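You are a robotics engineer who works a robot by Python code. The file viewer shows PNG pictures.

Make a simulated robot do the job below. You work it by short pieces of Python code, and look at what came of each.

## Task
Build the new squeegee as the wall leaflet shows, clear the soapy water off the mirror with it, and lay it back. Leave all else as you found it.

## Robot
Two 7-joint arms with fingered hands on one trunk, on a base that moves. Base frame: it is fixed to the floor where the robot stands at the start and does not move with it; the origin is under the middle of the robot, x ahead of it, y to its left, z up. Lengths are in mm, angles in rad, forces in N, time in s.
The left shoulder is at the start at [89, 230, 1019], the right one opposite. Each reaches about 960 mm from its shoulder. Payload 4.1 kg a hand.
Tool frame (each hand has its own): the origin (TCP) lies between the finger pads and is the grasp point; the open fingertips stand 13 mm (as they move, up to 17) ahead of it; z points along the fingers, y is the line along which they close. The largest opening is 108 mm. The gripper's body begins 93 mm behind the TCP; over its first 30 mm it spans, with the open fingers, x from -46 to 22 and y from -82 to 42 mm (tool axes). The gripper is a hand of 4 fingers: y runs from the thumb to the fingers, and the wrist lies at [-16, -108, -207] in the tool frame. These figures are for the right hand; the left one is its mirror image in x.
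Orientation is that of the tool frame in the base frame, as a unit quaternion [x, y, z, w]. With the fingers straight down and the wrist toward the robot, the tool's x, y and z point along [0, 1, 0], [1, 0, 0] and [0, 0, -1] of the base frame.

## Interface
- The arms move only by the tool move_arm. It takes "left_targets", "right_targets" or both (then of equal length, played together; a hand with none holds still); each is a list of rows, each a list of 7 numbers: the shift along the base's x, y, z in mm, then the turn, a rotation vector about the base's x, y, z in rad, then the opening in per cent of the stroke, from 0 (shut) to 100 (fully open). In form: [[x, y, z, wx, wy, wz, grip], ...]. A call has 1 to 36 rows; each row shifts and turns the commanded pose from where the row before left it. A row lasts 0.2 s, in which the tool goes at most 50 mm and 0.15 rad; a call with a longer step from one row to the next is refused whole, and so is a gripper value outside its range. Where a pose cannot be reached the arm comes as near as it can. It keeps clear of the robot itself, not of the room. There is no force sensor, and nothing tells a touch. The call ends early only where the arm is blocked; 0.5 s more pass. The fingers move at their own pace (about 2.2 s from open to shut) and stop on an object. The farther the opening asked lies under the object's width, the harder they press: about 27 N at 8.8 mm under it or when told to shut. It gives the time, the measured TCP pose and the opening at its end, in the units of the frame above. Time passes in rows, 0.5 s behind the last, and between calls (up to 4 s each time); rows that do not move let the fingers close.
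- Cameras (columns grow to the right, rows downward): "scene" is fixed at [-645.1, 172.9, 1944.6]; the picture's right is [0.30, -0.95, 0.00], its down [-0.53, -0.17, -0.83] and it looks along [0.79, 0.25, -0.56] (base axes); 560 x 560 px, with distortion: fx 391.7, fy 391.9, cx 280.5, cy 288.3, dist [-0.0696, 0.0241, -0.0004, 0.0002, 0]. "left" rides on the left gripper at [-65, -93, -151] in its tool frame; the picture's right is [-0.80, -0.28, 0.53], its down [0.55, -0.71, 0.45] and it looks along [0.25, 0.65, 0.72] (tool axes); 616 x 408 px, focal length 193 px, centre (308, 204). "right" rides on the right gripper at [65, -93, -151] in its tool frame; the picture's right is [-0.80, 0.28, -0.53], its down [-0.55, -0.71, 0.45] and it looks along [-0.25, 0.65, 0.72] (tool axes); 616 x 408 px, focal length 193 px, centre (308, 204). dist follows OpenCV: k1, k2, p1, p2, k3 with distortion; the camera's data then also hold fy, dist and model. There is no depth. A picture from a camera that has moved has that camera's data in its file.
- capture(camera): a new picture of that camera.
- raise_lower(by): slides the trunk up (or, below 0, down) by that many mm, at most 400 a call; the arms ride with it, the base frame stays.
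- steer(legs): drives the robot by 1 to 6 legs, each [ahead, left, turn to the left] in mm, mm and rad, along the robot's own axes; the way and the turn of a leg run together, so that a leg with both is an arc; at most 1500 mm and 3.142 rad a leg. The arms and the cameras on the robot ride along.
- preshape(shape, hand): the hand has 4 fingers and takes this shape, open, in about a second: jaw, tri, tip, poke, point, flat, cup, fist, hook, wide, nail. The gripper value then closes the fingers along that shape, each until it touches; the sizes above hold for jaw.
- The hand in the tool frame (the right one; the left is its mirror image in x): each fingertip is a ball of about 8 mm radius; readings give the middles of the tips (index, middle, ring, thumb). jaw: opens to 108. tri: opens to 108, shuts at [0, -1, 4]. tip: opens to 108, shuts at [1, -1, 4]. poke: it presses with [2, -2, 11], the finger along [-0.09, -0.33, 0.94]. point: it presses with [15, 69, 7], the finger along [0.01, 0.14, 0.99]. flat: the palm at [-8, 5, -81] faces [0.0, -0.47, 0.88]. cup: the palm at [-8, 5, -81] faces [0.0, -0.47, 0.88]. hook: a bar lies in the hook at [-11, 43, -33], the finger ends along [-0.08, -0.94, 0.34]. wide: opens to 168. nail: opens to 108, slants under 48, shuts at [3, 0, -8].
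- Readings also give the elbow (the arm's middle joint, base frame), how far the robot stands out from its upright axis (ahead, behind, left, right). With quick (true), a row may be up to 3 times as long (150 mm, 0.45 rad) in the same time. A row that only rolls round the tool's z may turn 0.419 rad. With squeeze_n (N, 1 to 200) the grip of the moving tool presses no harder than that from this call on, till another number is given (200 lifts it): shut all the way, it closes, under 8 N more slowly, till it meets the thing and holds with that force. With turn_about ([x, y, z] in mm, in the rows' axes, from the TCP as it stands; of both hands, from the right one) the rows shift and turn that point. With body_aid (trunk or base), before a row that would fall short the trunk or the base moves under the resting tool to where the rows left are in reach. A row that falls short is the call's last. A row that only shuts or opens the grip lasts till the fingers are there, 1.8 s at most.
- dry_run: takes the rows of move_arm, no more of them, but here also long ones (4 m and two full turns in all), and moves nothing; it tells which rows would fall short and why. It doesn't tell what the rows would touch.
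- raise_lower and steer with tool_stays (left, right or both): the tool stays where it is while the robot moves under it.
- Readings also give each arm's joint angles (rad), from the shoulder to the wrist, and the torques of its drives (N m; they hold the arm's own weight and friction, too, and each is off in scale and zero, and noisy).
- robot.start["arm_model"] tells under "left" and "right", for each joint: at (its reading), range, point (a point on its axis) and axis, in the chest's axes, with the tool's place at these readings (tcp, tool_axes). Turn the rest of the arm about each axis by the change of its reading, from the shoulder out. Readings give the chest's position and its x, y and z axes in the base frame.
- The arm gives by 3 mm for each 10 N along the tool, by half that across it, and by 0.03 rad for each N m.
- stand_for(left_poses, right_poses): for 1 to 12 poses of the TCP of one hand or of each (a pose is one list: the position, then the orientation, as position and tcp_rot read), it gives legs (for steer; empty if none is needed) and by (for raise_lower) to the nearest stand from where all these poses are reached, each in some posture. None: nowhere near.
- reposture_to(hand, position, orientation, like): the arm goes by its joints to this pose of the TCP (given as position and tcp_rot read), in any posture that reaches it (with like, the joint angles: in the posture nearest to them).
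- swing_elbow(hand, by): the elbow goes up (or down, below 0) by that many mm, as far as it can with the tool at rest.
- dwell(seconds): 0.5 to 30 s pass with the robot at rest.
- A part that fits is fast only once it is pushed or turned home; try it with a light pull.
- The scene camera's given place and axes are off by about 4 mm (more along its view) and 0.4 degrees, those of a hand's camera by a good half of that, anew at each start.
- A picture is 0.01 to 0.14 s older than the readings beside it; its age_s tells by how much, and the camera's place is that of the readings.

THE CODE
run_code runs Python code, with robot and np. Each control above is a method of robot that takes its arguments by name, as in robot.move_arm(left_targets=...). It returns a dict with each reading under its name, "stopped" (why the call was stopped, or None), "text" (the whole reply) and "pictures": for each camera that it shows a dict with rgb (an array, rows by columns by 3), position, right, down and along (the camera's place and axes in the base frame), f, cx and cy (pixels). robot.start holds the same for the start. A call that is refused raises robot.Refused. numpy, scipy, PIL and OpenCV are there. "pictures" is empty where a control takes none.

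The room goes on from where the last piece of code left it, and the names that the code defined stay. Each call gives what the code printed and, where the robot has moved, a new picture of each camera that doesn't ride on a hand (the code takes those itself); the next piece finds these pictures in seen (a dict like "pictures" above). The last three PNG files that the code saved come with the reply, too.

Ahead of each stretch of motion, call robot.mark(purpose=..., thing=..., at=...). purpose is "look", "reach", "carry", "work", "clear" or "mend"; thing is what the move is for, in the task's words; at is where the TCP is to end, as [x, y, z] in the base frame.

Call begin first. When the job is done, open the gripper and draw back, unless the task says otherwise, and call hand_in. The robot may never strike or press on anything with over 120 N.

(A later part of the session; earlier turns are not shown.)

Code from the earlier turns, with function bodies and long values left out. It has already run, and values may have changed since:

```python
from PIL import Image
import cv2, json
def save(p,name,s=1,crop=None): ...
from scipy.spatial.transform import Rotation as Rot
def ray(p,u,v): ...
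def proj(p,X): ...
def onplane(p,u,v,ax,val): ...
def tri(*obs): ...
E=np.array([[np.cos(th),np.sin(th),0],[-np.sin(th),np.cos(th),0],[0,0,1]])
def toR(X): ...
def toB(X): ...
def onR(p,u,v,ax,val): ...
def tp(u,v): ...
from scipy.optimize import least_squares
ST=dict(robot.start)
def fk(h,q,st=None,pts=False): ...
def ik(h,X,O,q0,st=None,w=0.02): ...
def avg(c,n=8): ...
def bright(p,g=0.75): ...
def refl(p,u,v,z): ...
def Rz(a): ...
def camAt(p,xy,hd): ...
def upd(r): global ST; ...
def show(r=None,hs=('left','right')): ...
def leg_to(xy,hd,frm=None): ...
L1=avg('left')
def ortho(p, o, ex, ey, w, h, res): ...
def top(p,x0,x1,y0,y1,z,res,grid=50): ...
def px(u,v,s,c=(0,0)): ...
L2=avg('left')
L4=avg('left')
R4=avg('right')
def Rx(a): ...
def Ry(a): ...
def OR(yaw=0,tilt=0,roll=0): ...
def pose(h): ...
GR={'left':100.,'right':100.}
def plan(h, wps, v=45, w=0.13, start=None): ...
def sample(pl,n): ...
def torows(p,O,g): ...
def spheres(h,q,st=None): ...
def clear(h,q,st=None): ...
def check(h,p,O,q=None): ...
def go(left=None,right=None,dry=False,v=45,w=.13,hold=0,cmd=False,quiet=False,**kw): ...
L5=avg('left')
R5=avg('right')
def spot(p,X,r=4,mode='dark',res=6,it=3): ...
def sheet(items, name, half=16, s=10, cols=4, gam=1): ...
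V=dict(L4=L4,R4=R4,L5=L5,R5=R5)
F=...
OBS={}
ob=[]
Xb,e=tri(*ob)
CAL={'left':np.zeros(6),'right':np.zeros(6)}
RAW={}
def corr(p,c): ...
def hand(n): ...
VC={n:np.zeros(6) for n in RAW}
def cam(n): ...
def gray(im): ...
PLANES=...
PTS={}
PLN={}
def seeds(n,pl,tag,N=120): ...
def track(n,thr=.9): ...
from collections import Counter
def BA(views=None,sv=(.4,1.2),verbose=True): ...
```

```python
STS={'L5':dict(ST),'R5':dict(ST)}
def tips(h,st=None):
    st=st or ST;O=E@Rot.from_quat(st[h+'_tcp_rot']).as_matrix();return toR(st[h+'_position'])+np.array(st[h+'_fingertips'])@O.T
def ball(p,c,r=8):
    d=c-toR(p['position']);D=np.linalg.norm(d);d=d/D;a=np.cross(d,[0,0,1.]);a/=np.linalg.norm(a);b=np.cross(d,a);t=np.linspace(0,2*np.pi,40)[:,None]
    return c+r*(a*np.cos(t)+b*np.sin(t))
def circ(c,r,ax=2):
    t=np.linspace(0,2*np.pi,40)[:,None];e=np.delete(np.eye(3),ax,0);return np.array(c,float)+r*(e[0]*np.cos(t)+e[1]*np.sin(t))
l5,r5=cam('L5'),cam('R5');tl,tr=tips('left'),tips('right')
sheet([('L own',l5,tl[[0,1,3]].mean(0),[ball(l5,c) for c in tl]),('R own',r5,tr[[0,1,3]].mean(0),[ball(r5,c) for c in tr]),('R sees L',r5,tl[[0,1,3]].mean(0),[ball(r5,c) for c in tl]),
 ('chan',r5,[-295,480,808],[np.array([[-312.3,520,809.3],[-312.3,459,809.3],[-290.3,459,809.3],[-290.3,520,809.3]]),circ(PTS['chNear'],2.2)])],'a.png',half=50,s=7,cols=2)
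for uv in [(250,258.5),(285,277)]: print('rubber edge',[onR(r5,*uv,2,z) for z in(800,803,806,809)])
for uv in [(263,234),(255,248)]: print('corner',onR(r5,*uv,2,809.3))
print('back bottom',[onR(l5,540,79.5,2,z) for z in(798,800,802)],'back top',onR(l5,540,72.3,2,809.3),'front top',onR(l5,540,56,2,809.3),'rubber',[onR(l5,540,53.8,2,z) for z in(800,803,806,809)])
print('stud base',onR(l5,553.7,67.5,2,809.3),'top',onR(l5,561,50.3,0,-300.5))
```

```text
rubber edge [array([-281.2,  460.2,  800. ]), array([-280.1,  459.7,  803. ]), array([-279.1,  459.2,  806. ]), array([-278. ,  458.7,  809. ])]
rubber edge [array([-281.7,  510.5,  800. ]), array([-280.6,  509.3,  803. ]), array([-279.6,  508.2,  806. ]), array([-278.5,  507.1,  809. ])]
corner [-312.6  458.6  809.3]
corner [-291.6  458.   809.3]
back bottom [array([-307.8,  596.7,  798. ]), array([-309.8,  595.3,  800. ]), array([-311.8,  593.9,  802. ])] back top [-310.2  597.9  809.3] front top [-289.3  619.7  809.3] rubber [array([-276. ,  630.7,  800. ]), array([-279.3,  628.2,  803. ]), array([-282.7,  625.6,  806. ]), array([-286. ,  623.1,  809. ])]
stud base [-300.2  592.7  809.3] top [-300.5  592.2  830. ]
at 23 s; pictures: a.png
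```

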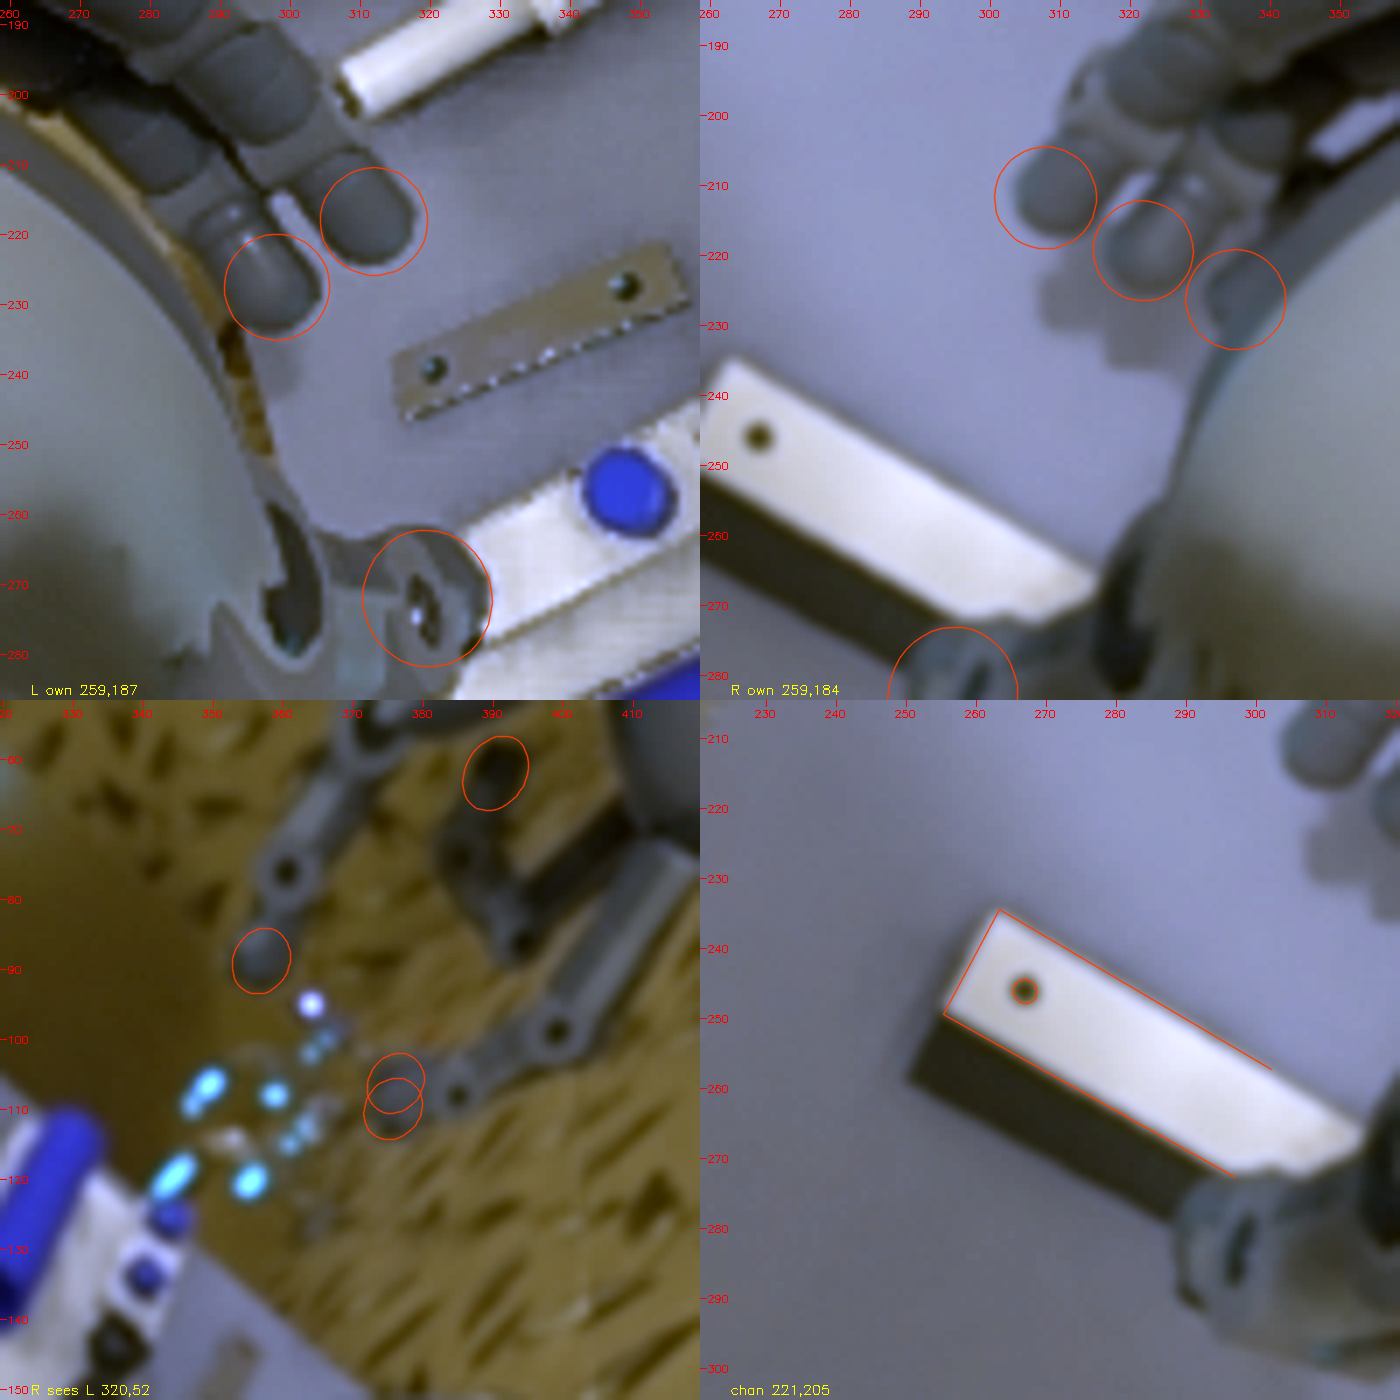

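```python
robot.mark(purpose='reach',thing='channel of the new squeegee',at=list(toB([-296,490,813.5])))
go(right=[([-296,490,835],OR(90),46),([-296,490,813.8],OR(90),44,14)])
def grip(h,g,sq=None,n=1):
    kw={'squeeze_n':sq} if sq else {}
    r=upd(robot.move_arm(**{h+'_targets':[[0]*6+[g]]*n},**kw));GR[h]=g
    print(h,'gap',ST[h+'_finger_gap'],'at',pose(h)[0],'tips',ST[h+'_fingertips']);return r
grip('right',0,10)
def snap(n,k=8):
    RAW[n]=avg(hand(n),k);STS[n]=dict(ST);return cam(n)
r6=snap('R6');l6=snap('L6')
sheet([('R',r6,[-296,490,808]),('L',l6,[-298,560,808])],'a.png',half=60,s=6)
```

```text
right at [-298.2  492.   813.4] err [-2.2  2.  -0.4] rot err deg [ 0.1  0.1 -0.2] gap 47.9 q [1.203, 0.796, -1.738, 1.639, 1.894, -0.431, -0.841] clear (30, 'fing', 'table')
["right joints allow a turn about the tool's z of: [0.0, -2.793]"]
right gap 12.4 at [-298.2  491.1  816.5] tips [[8.9, 16.6, 4.9], [-10.4, 17.1, 3.7], [-27.2, 10.8, 0.8], [0.2, -16.9, 4.9]]
at 27 s; pictures: scene, a.png
```

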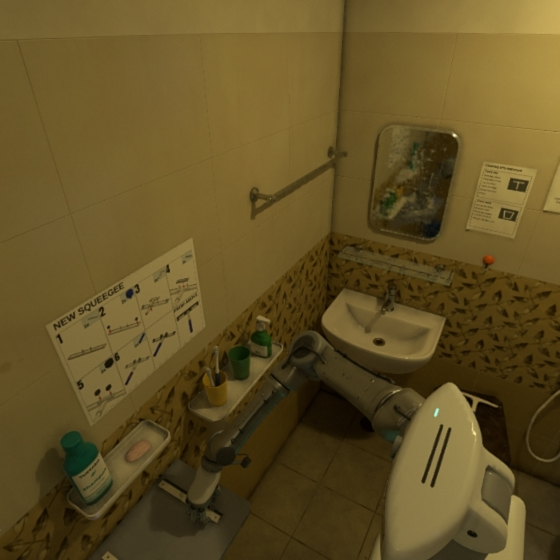

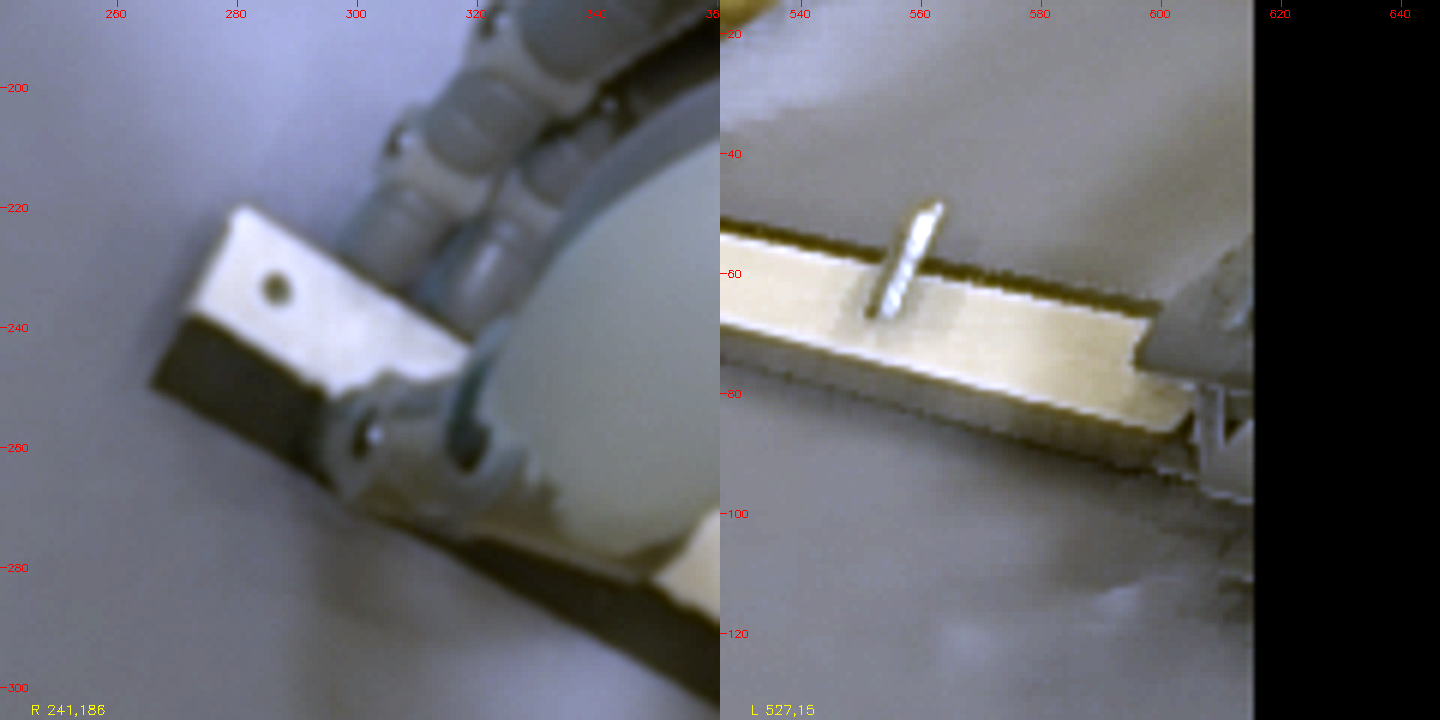

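```python
r=robot.capture(camera='right');print([k for k in r])
robot.mark(purpose='carry',thing='channel of the new squeegee',at=list(toB([-270,437,816])))
p,O=pose('right')
d=np.array([28,-54,0.])
rows=[[*toB(d*f+[0,0,dz]),0,0,0,0] for f,dz in [(.1,1.5),(.2,0),(.25,0),(.25,0),(.2,0)]]
r=upd(robot.move_arm(right_targets=[[float(a) for a in x] for x in rows]));print(pose('right')[0],ST['right_finger_gap'],ST['right_fingertips'])
r7=snap('R7');l7=snap('L7')
sheet([('R',r7,[-270,436,808]),('L',l7,[-272,560,808])],'a.png',half=60,s=6)
print(spot(r7,[-273,416,809.3],4.5)[1],spot(l7,[-272,614,809.3],6)[1])
```

```text
['stopped', 'text', 'taken', 'pictures']
[-269.4  436.9  817.3] 10.7 [[8.3, 11.0, 3.1], [-10.0, 14.9, 2.7], [-27.0, 10.2, 0.0], [1.1, -8.1, 1.8]]
[-270.5  420.7  809.3] [-268.9  614.4  809.3]
at 28 s; pictures: scene, a.png
```

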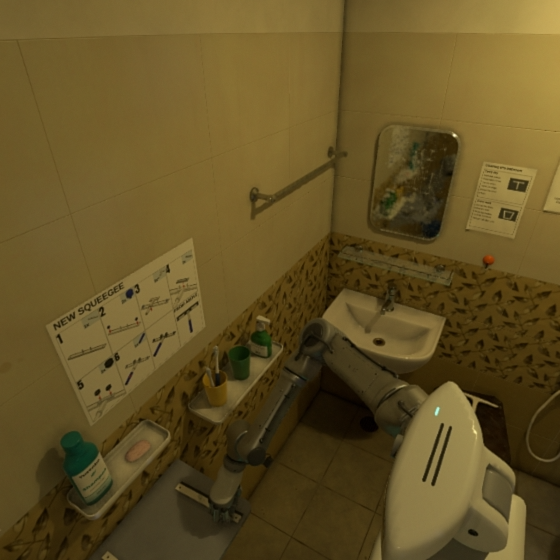

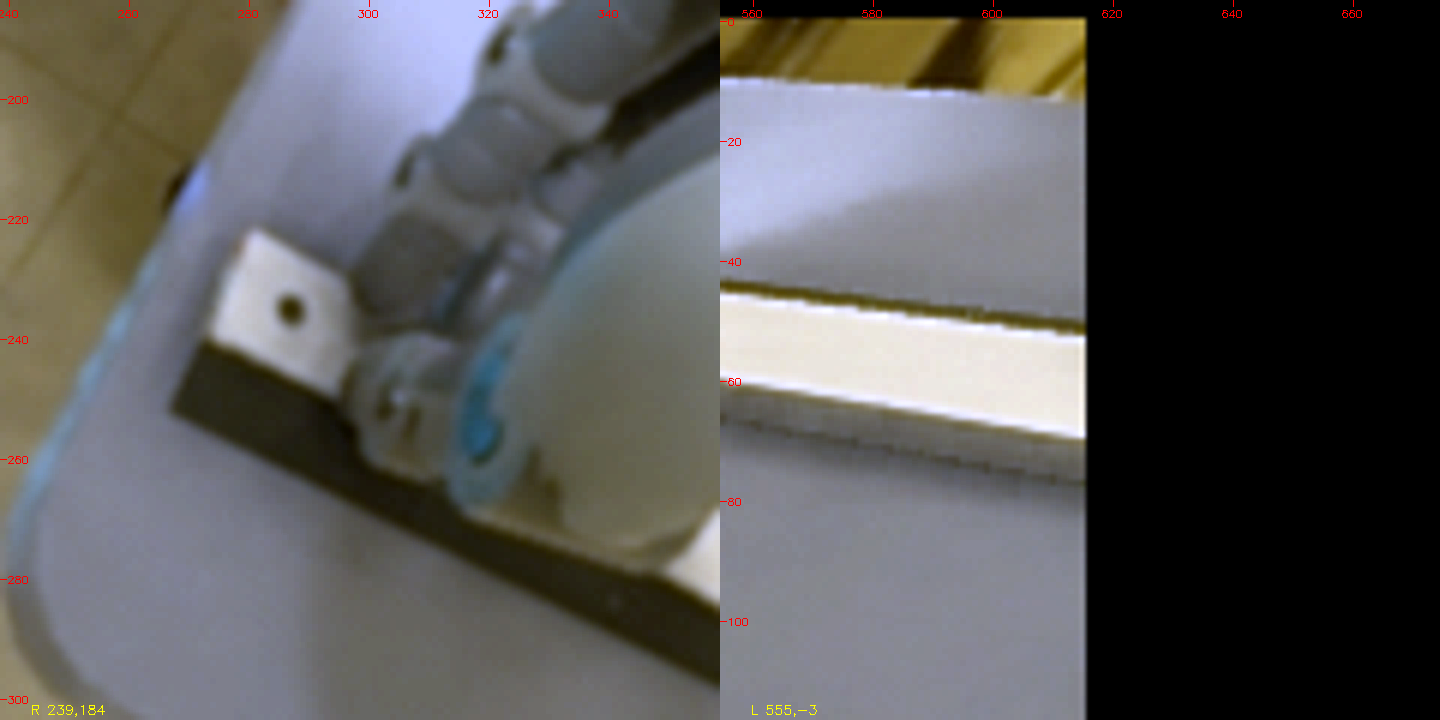

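```python
def tb(p,*a,**k): return top(bright(p,1),*a,**k)
Image.fromarray(np.hstack([tb(l7,-350,-200,390,700,809.3,3.5),tb(r7,-350,-200,390,700,809.3,3.5)])).save('a.png')
```

```text
at 28 s; pictures: a.png
```

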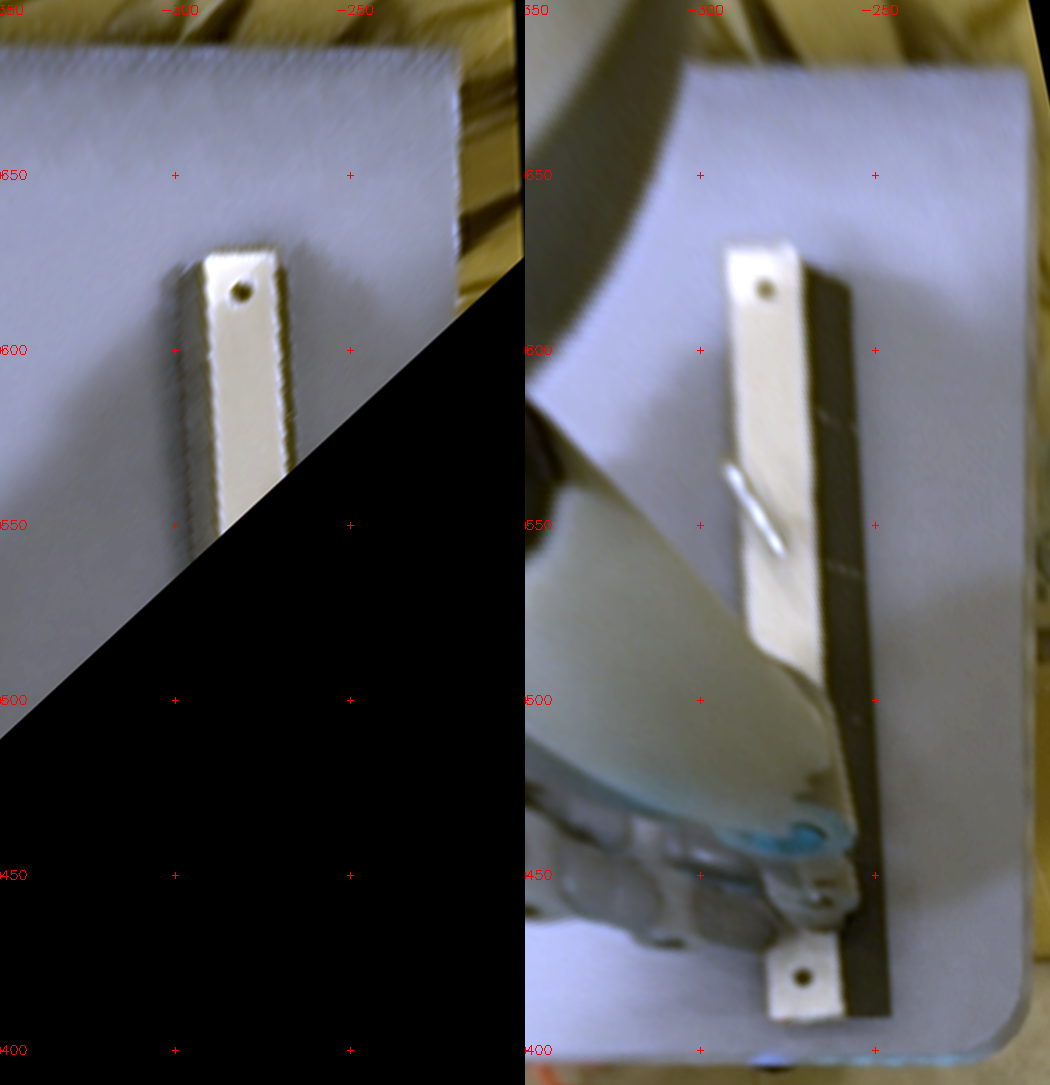

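```python
from scipy.spatial import ConvexHull
from scipy.ndimage import map_coordinates
def hull(p,pts):
    q=proj(p,toB(pts));return q[ConvexHull(q).vertices]
def cylpts(x,y,z0,z1,r): return np.vstack([circ([x,y,z0],r),circ([x,y,z1],r)])
def sdist(H,q):
    e=np.roll(H,-1,0)-H;n=np.c_[e[:,1],-e[:,0]];n/=np.linalg.norm(n,axis=1)[:,None]+1e-12
    return ((q[:,None,:]-H[None])*n[None]).sum(2).max(1)
def edgepts(p,H,rng_=2.5,N=36,ch=(1,1,0),sign=1,minc=8):
    a=p['rgb'].astype(float)@np.array(ch,float);c=H.mean(0);out=[]
    Hc=np.vstack([H,H[:1]]);s=np.r_[0,np.cumsum(np.linalg.norm(np.diff(Hc,axis=0),axis=1))]
    for t in np.linspace(0,s[-1],N,endpoint=False):
        f=lambda t:np.array([np.interp(t%s[-1],s,Hc[:,i]) for i in(0,1)])
        q=f(t);e=f(t+.7)-f(t-.7);n=np.array([e[1],-e[0]]);n/=np.linalg.norm(n)
        d=np.arange(-rng_,rng_+.01,.1);pp=q+d[:,None]*n;v=map_coordinates(a,[pp[:,1],pp[:,0]],order=3,mode='nearest');g=np.gradient(v,.1)*sign;i=g.argmax()
        if 0<i<len(d)-1 and g[i]>minc: out.append(pp[i])
    return np.array(out).reshape(-1,2)
def fitcyl(ps,x0,prior=(20,20,20,20,20),**k):
    x=np.array(x0,float);x0=x.copy()
    for it in range(3):
        ed=[edgepts(p,hull(p,cylpts(*x)),**k) for p in ps]
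        s=least_squares(lambda x:np.concatenate([sdist(hull(p,cylpts(*x)),e)/.3 for p,e in zip(ps,ed) if len(e)]+[(x-x0)/prior]),x,loss='soft_l1');x=s.x
    return x,ed
ps=[cam(n) for n in('L4','R4','L5','R5','R6','R7')]
x,ed=fitcyl(ps,[-627.5,507.2,816,826,7]);print('plug2',x);PL2=x
sheet([(str(i),p,[x[0],x[1],821],[circ([x[0],x[1],x[2]],x[4]),circ([x[0],x[1],x[3]],x[4])]+list(e)) for i,(p,e) in enumerate(zip(ps,ed))],'a.png',half=14,s=16,cols=3)
```

```text
plug2 [-627.8  507.6  815.3  821.6    7.5]
at 28 s; pictures: a.png
```

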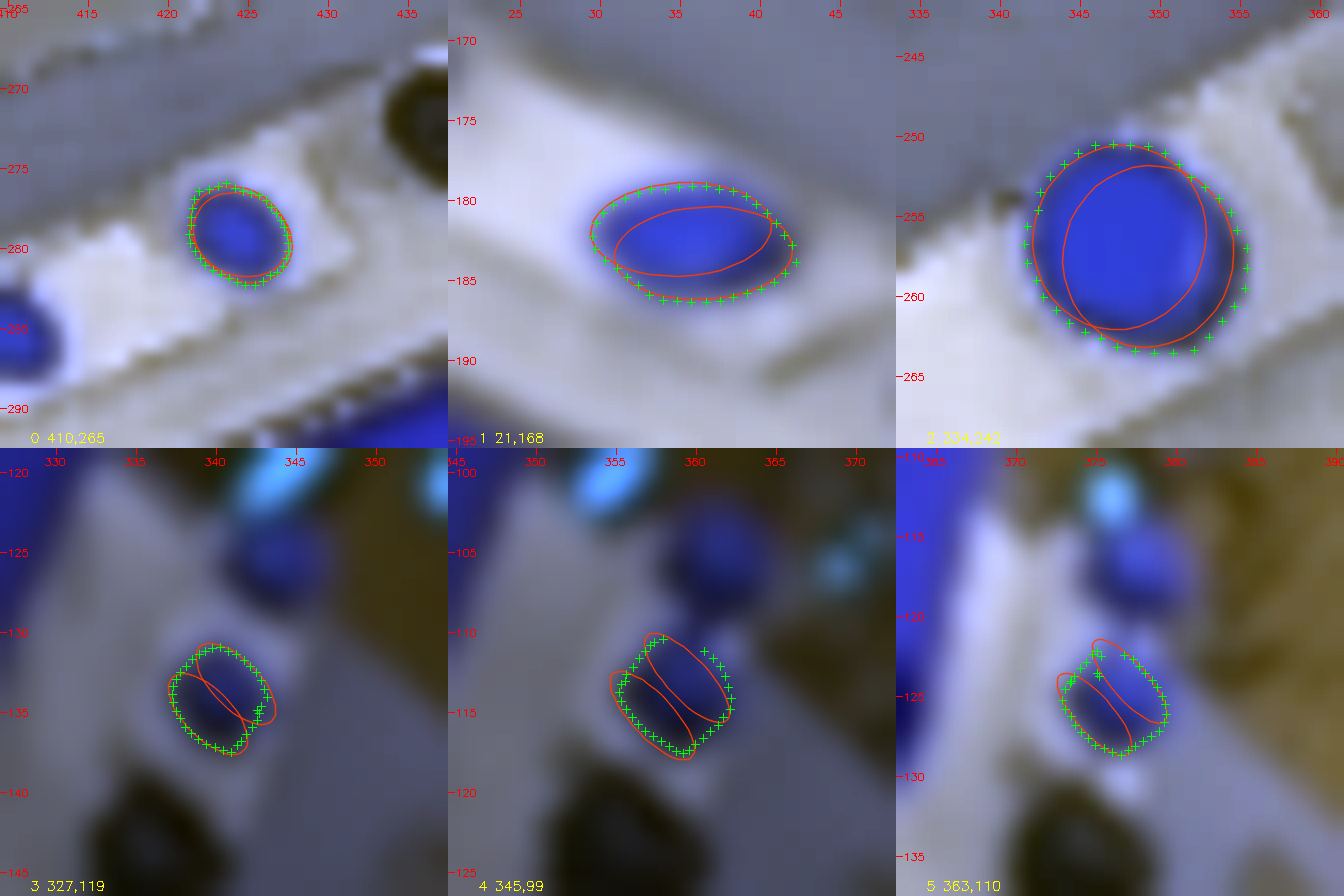

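```python
for n in('R5','R6','R7','L4','R4'): pass
sheet([('L5',cam('L5'),[-625,508,813]),('R4',cam('R4'),[-625,508,813]),('L4',cam('L4'),[-645,508,813]),('R6',cam('R6'),[-600,508,813])],'a.png',half=24,s=14,cols=2,gam=1.6)
ps=[cam(n) for n in('L4','R4','L5')]
for x0 in([-587.5,508,803,817,11],[-549,508,803,817,11]):
    x,ed=fitcyl(ps+[cam('R5'),cam('R6')],x0,rng_=2);print('knob',x)
for n,X in dict(k1=[-587.5,508,817],k2=[-549,508,817]).items():
    ob=[(cam(v),*spot(cam(v),X,3.5)[0]) for v in('L4','R4','L5')];Xb,e=tri(*ob);print(n,toR(Xb),e)
print('plug1',fitcyl([cam(n) for n in('L4','R4')],[-670.5,508,814,823,7.5],prior=(20,20,.5,.5,.3))[0])
sheet([('leaf',corr(L1,CAL['left']),(138,152)),('leaf',corr(L2,CAL['left']),(322,92)),('leaf',cam('R4'),(286,38)),('leaf',corr(L2,CAL['left']),(310,28))],'b.png',half=20,s=16,cols=2,gam=.7)
```

```text
knob [-587.9  508.3  810.1  819.6   10.1]
knob [-549.7  508.1  809.6  819.7   10. ]
k1 [-588.3  508.2  819.1] [0.8 0.4 0.4]
k2 [-548.   508.   823.3] [2.9 0.5 2.4]
plug1 [-670.2  508.1  813.9  820.7    7.4]
at 28 s; pictures: a.png, b.png
```

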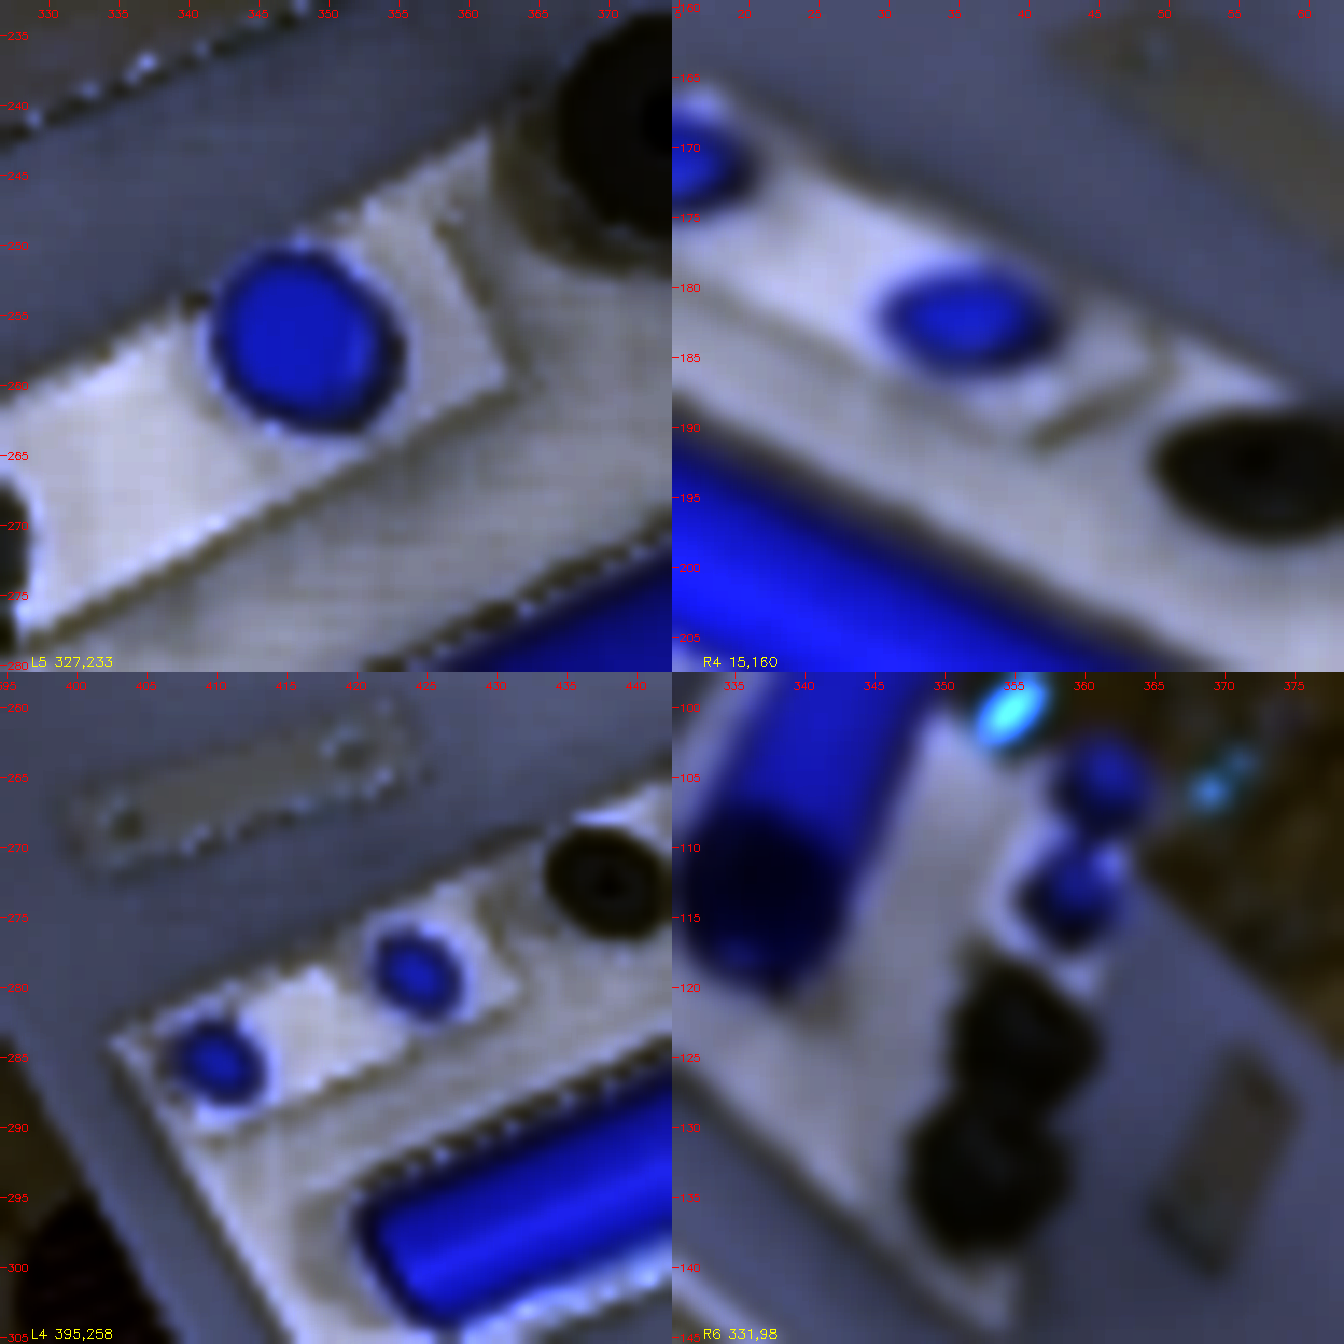

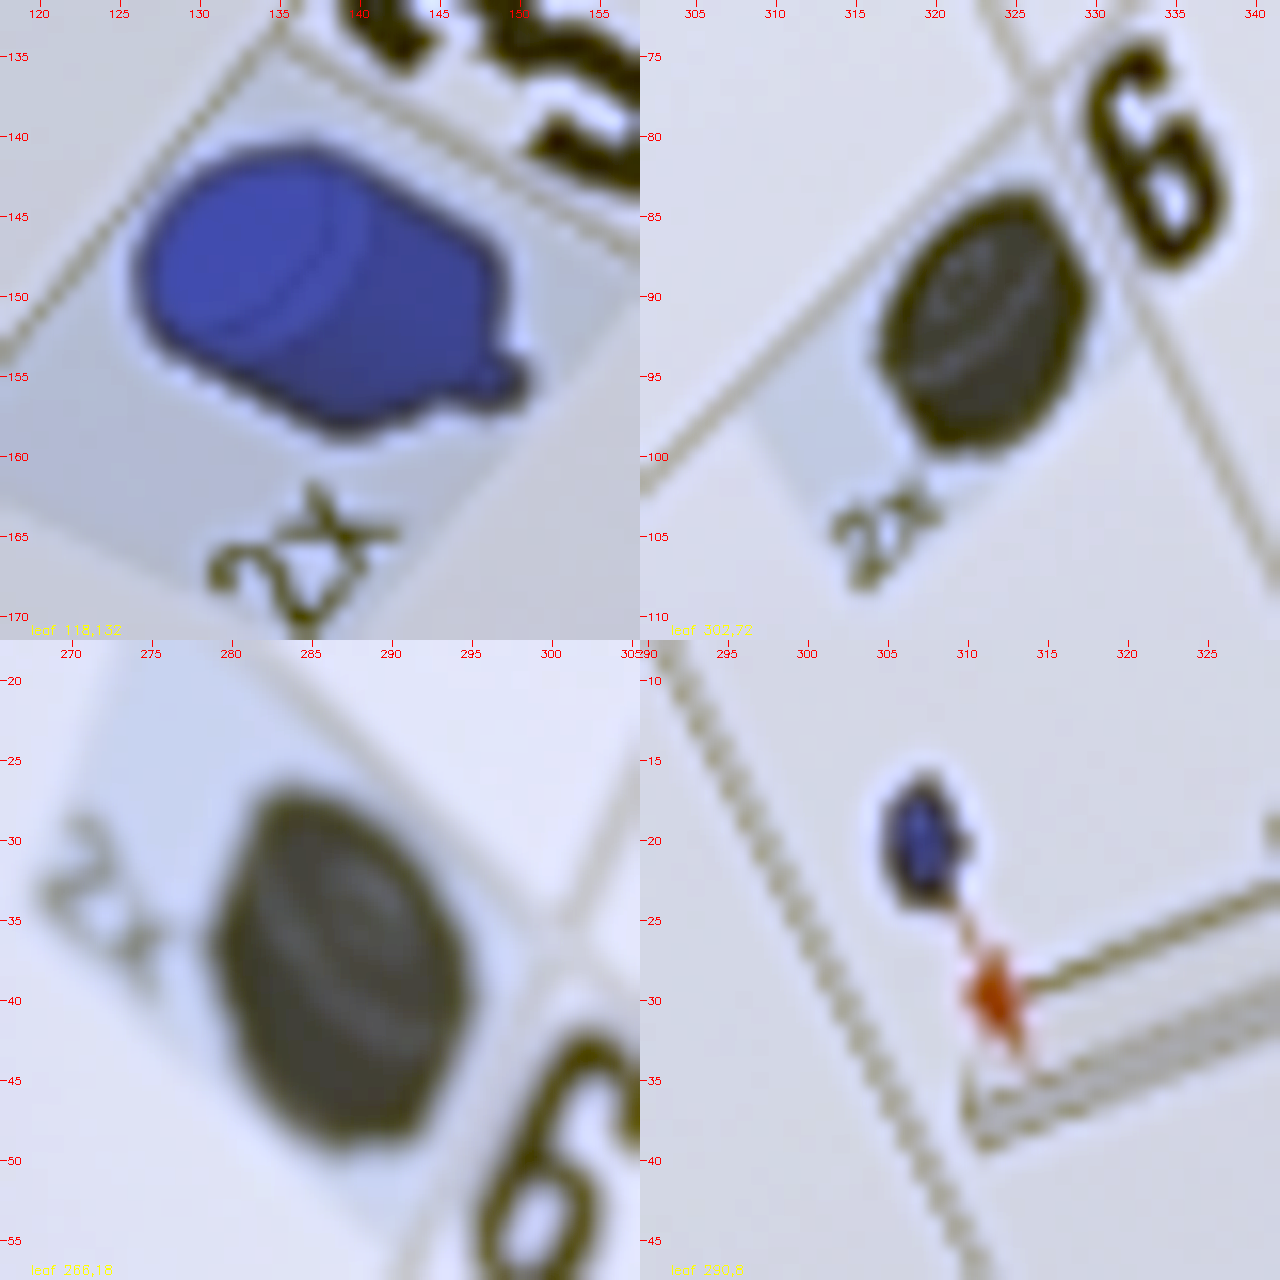

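```python
Xb,e=tri((cam('L5'),362.5,260.3),(cam('R4'),40.2,190.6),(cam('L4'),431.8,280.2));print('block corner',toR(Xb),e)
print(pose('left')[0],pose('right')[0])
GR['right']=11
WR=[([-269,437,850],OR(90),11,25),([-160,480,850],OR(62),11),([-135,530,790],OR(48),11)]
WL=[([-627.7,506.4,845],OR(0),26)]
go(left=WL,right=WR,dry=True)
q=np.array(ST['left_joint angles'])
for X,y in [([-270.5,420,830],0),([-281,616,850],0),([-281,616,850],-25),([-276,519,850],-87),([-325,517,850],3)]:
    pl=plan('left',[(X,OR(y),20)]);p,O,g=sample(pl,8);print(X,y,end=' ');check('left',p[-1:],O[-1:],check('left',p,O))
```

```text
block corner [-614.   498.7  809.9] [1.1 0.3 0.8]
[-631.7  499.5  911.3] [-269.4  436.9  817.3]
left model end q [0.69, 0.92, -1.31, 1.91, 0.25, -1.08, 1.46] err 0.0 elbow [-912.  207. 1136.] min clear (58, 'fing', 'table', [-628.0, 506.0, 845.0])
right model end q [0.89, 1.03, -1.59, 1.61, 1.04, -0.26, 0.22] err 0.0 elbow [ 104.  237. 1202.] min clear (27, 'body', 'cupshelf', [-135.0, 530.0, 790.0])
7 rows ['every row is in reach']
[-270.5, 420, 830] 0 left model end q [0.84, 0.11, -1.49, 1.6, 0.17, -1.56, 1.71] err 0.0 elbow [-623.  271. 1051.] min clear (43, 'fing', 'table', [-270.0, 420.0, 830.0])
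left model end q [0.84, 0.11, -1.49, 1.6, 0.17, -1.56, 1.71] err 0.0 elbow [-623.  271. 1051.] min clear (43, 'fing', 'table', [-270.0, 420.0, 830.0])
[-281, 616, 850] 0 left model end q [1.08, 0.04, -1.4, 1.01, 0.44, -1.12, 1.46] err 0.0 elbow [-573.  320. 1126.] min clear (13, 'wrist7', 'soap', [-281.0, 616.0, 850.0])
left model end q [1.08, 0.04, -1.4, 1.01, 0.44, -1.12, 1.46] err 0.0 elbow [-573.  320. 1126.] min clear (13, 'wrist7', 'soap', [-281.0, 616.0, 850.0])
[-281, 616, 850] -25 left model end q [1.1, 0.15, -1.44, 1.1, 0.58, -0.85, 1.08] err 0.0 elbow [-612.  333. 1137.] min clear (1, 'wrist7', 'soap', [-281.0, 616.0, 850.0])
left model end q [1.1, 0.15, -1.44, 1.1, 0.58, -0.85, 1.08] err 0.0 elbow [-612.  333. 1137.] min clear (1, 'wrist7', 'soap', [-281.0, 616.0, 850.0])
[-276, 519, 850] -87 left model end q [1.24, 0.29, -1.55, 1.31, 1.55, -0.59, -0.36] err 0.001 elbow [-651.  360. 1194.] min clear (10, 'wrist', 'soap', [-276.0, 519.0, 850.0])
left model end q [1.24, 0.29, -1.55, 1.31, 1.55, -0.59, -0.36] err 0.0 elbow [-651.  360. 1194.] min clear (10, 'wrist', 'soap', [-276.0, 519.0, 850.0])
[-325, 517, 850] 3 left model end q [0.93, 0.22, -1.4, 1.52, 0.28, -1.43, 1.64] err 0.0 elbow [-657.  302. 1087.] min clear (63, 'fing', 'table', [-325.0, 517.0, 850.0])
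left model end q [0.93, 0.22, -1.4, 1.52, 0.28, -1.43, 1.64] err 0.0 elbow [-657.  302. 1087.] min clear (63, 'fing', 'table', [-325.0, 517.0, 850.0])
at 28 s; pictures: scene
```

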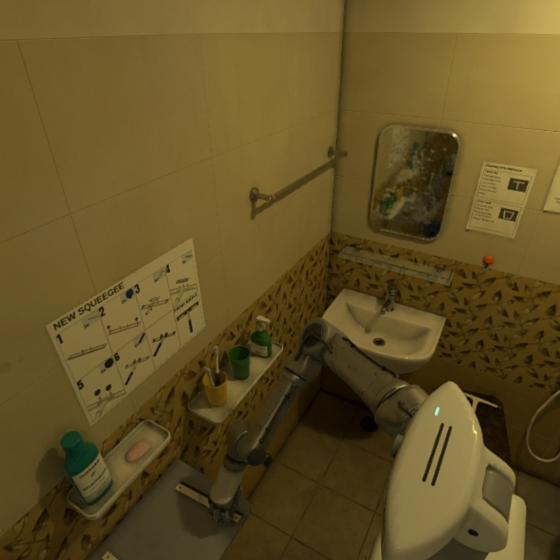

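```python
robot.mark(purpose='reach',thing='first blue plug',at=list(toB([-627.7,506.4,824])))
go(left=[([-627.7,506.4,843],OR(0),26)],right=WR,hold=1)
l8=snap('L8');r8=snap('R8');print(ST['left_fingertips'])
save(bright(r8,1),'r.png',2.5)
tl=tips('left')
sheet([('L',l8,[-627.7,507.6,825],[circ([-627.8,507.6,823],7.3),circ([-627.8,507.6,813],7.3)]+[ball(l8,c,7.3) for c in tl]),('R',r8,[-627.7,507.6,825],[circ([-627.8,507.6,823],7.3)]+[ball(r8,c,7.3) for c in tl])],'a.png',half=40,s=9)
```

```text
left at [-627.1  505.1  842.6] err [ 0.6 -1.3 -0.4] rot err deg [-0.3  0.3  0.1] gap 28.2 q [0.691, 0.929, -1.311, 1.927, 0.246, -1.091, 1.47] clear (60, 'fing', 'table')
right at [-135.   529.3  788.8] err [ 0.  -0.7 -1.2] rot err deg [-0.3  0.1  0.2] gap 13.0 q [0.902, 1.04, -1.604, 1.632, 1.009, -0.253, 0.262] clear (29, 'body', 'cupshelf')
["left joints allow a turn about the tool's z of: [1.222, -1.745]", "right joints allow a turn about the tool's z of: [3.84, 0.0]"]
[[-9.1, 20.4, 4.6], [9.4, 21.7, 4.5], [26.8, -8.1, -60.2], [1.3, -23.5, 2.8]]
code17:18: RuntimeWarning: invalid value encountered in divide
  a=np.array(im).astype(float)/[1,.85,.45];a=(a/np.percentile(a,99.8)).clip(0,1)**gam;a=np.ascontiguousarray((a*255).astype(np.uint8))
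code17:18: RuntimeWarning: invalid value encountered in cast
  a=np.array(im).astype(float)/[1,.85,.45];a=(a/np.percentile(a,99.8)).clip(0,1)**gam;a=np.ascontiguousarray((a*255).astype(np.uint8))
at 31 s; pictures: scene, r.png, a.png
```

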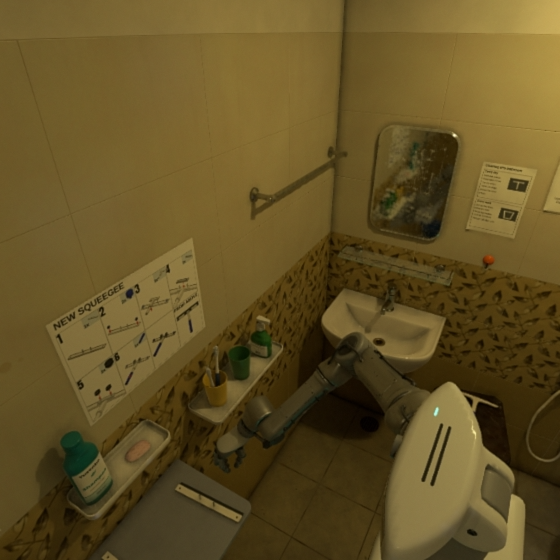

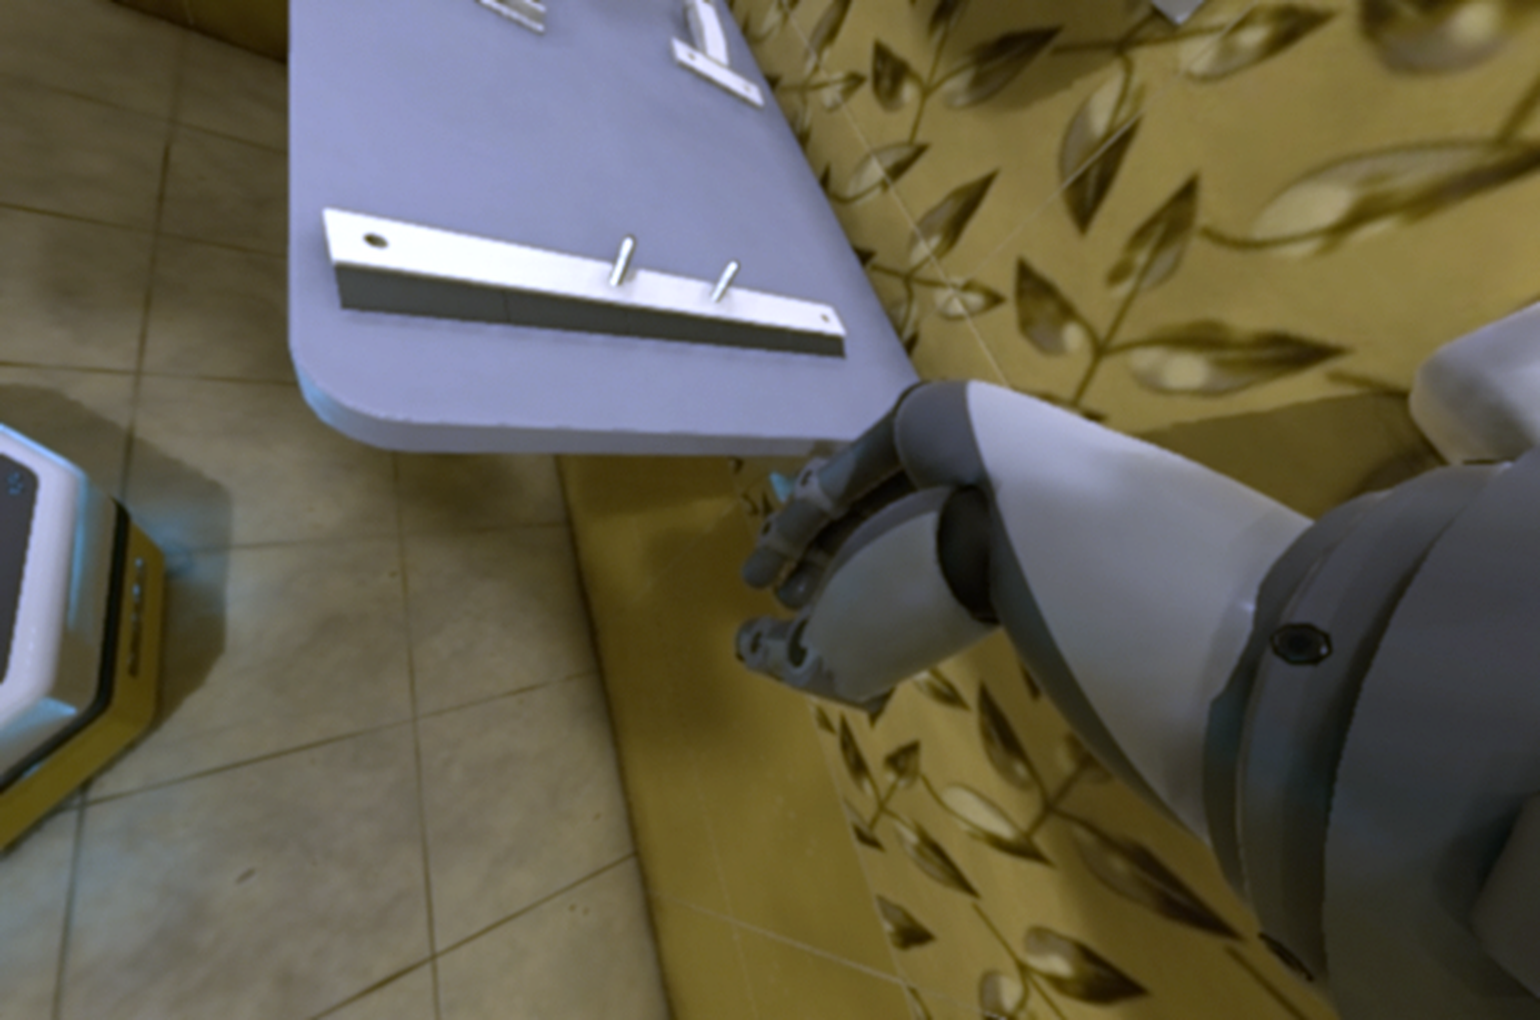

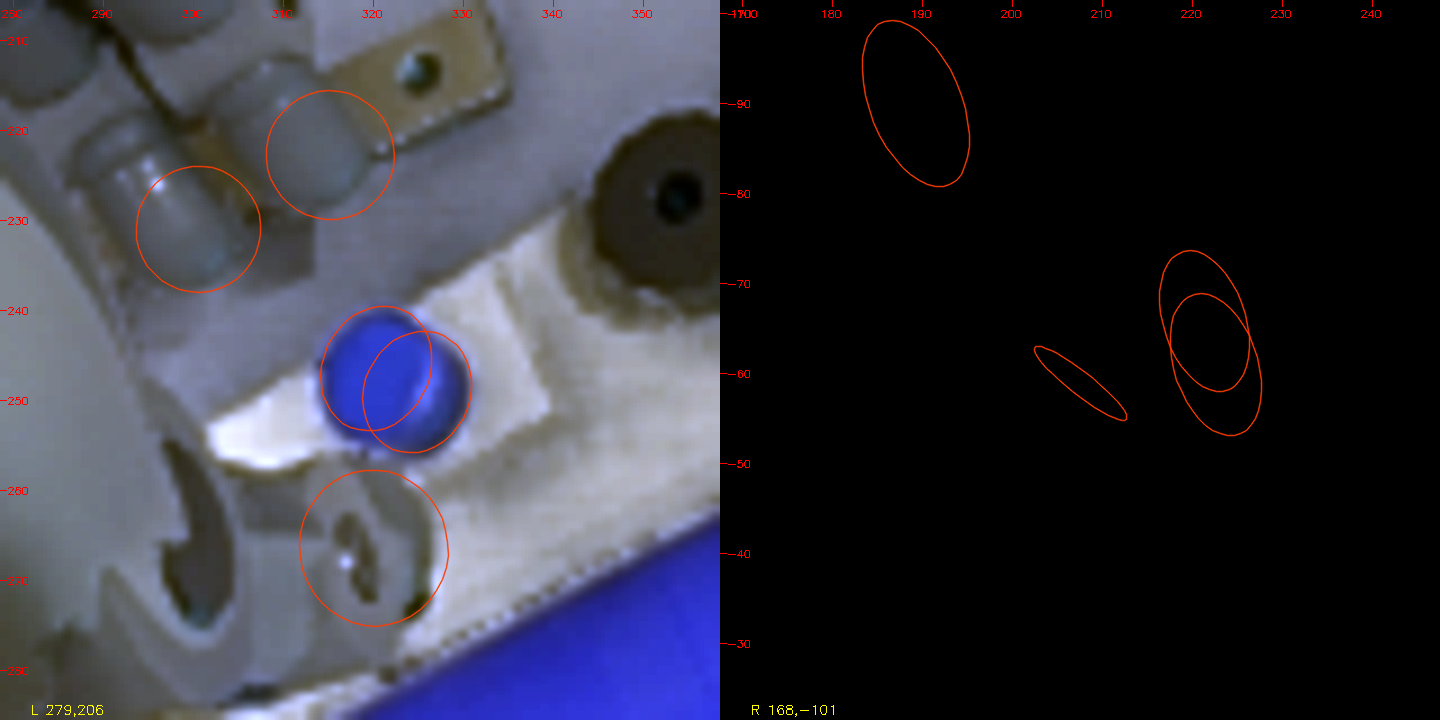

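```python
def fresh(h):
    # TCP pose from the hand camera's own data, which are current
    p=robot.capture(camera=h)['pictures'][h];u,s,vt=np.linalg.svd(np.c_[p['right'],p['down'],p['along']]);M=u@vt
    Rm,t=MOUNT[h];O=M@Rm.T;X=p['position']-O@t
    ST[h+'_position']=list(X);ST[h+'_tcp_rot']=list(Rot.from_matrix(O).as_quat());return pose(h)
MOUNT={}
for h in('left','right'):
    Rs=[];ts=[]
    for n in STS:
        if hand(n)!=h: continue
        p=RAW[n];O=Rot.from_quat(STS[n][h+'_tcp_rot']).as_matrix();Rs.append(O.T@np.c_[p['right'],p['down'],p['along']]);ts.append(O.T@(p['position']-STS[n][h+'_position']))
    MOUNT[h]=(Rot.from_matrix(np.array(Rs)).mean().as_matrix(),np.mean(ts,0));print(h,np.array(ts))
print(fresh('left')[0])
go(left=[([-627.1,505.8,832],OR(0,4),18,14),([-627.1,505.8,823.8],OR(0,4),18,6)],hold=1)
l9=snap('L9');tl=tips('left');print(tl)
sheet([('L',l9,[-627.7,507.6,825],[circ([-627.8,507.6,823],7.3),circ([-627.8,507.6,813],7.3)]+[ball(l9,c,7.3) for c in tl])],'a.png',half=40,s=12)
```

```text
left [[ -65.5  -92.1 -150.7]
 [ -64.8  -92.1 -151.1]
 [ -64.9  -92.  -151.1]
 [ -63.4  -93.  -151.6]]
right [[  64.2  -93.1 -151.5]
 [  64.   -93.7 -151.1]
 [  62.1  -93.3 -152.2]
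 [  64.1  -93.  -151.3]]
[-627.7  505.1  843.3]
left at [-626.2  505.9  823. ] err [ 0.9  0.1 -0.8] rot err deg [-0.4  0.  -0.1] gap 20.3 q [0.627, 0.899, -1.306, 1.878, 0.101, -1.051, 1.511] clear (42, 'fing', 'table')
["left joints allow a turn about the tool's z of: [6.283, -1.396]"]
[[-616.7  523.2  819.5]
 [-635.1  523.4  819.6]
 [-652.9  494.1  882.6]
 [-627.2  486.6  819.6]]
at 32 s; pictures: scene, a.png
```

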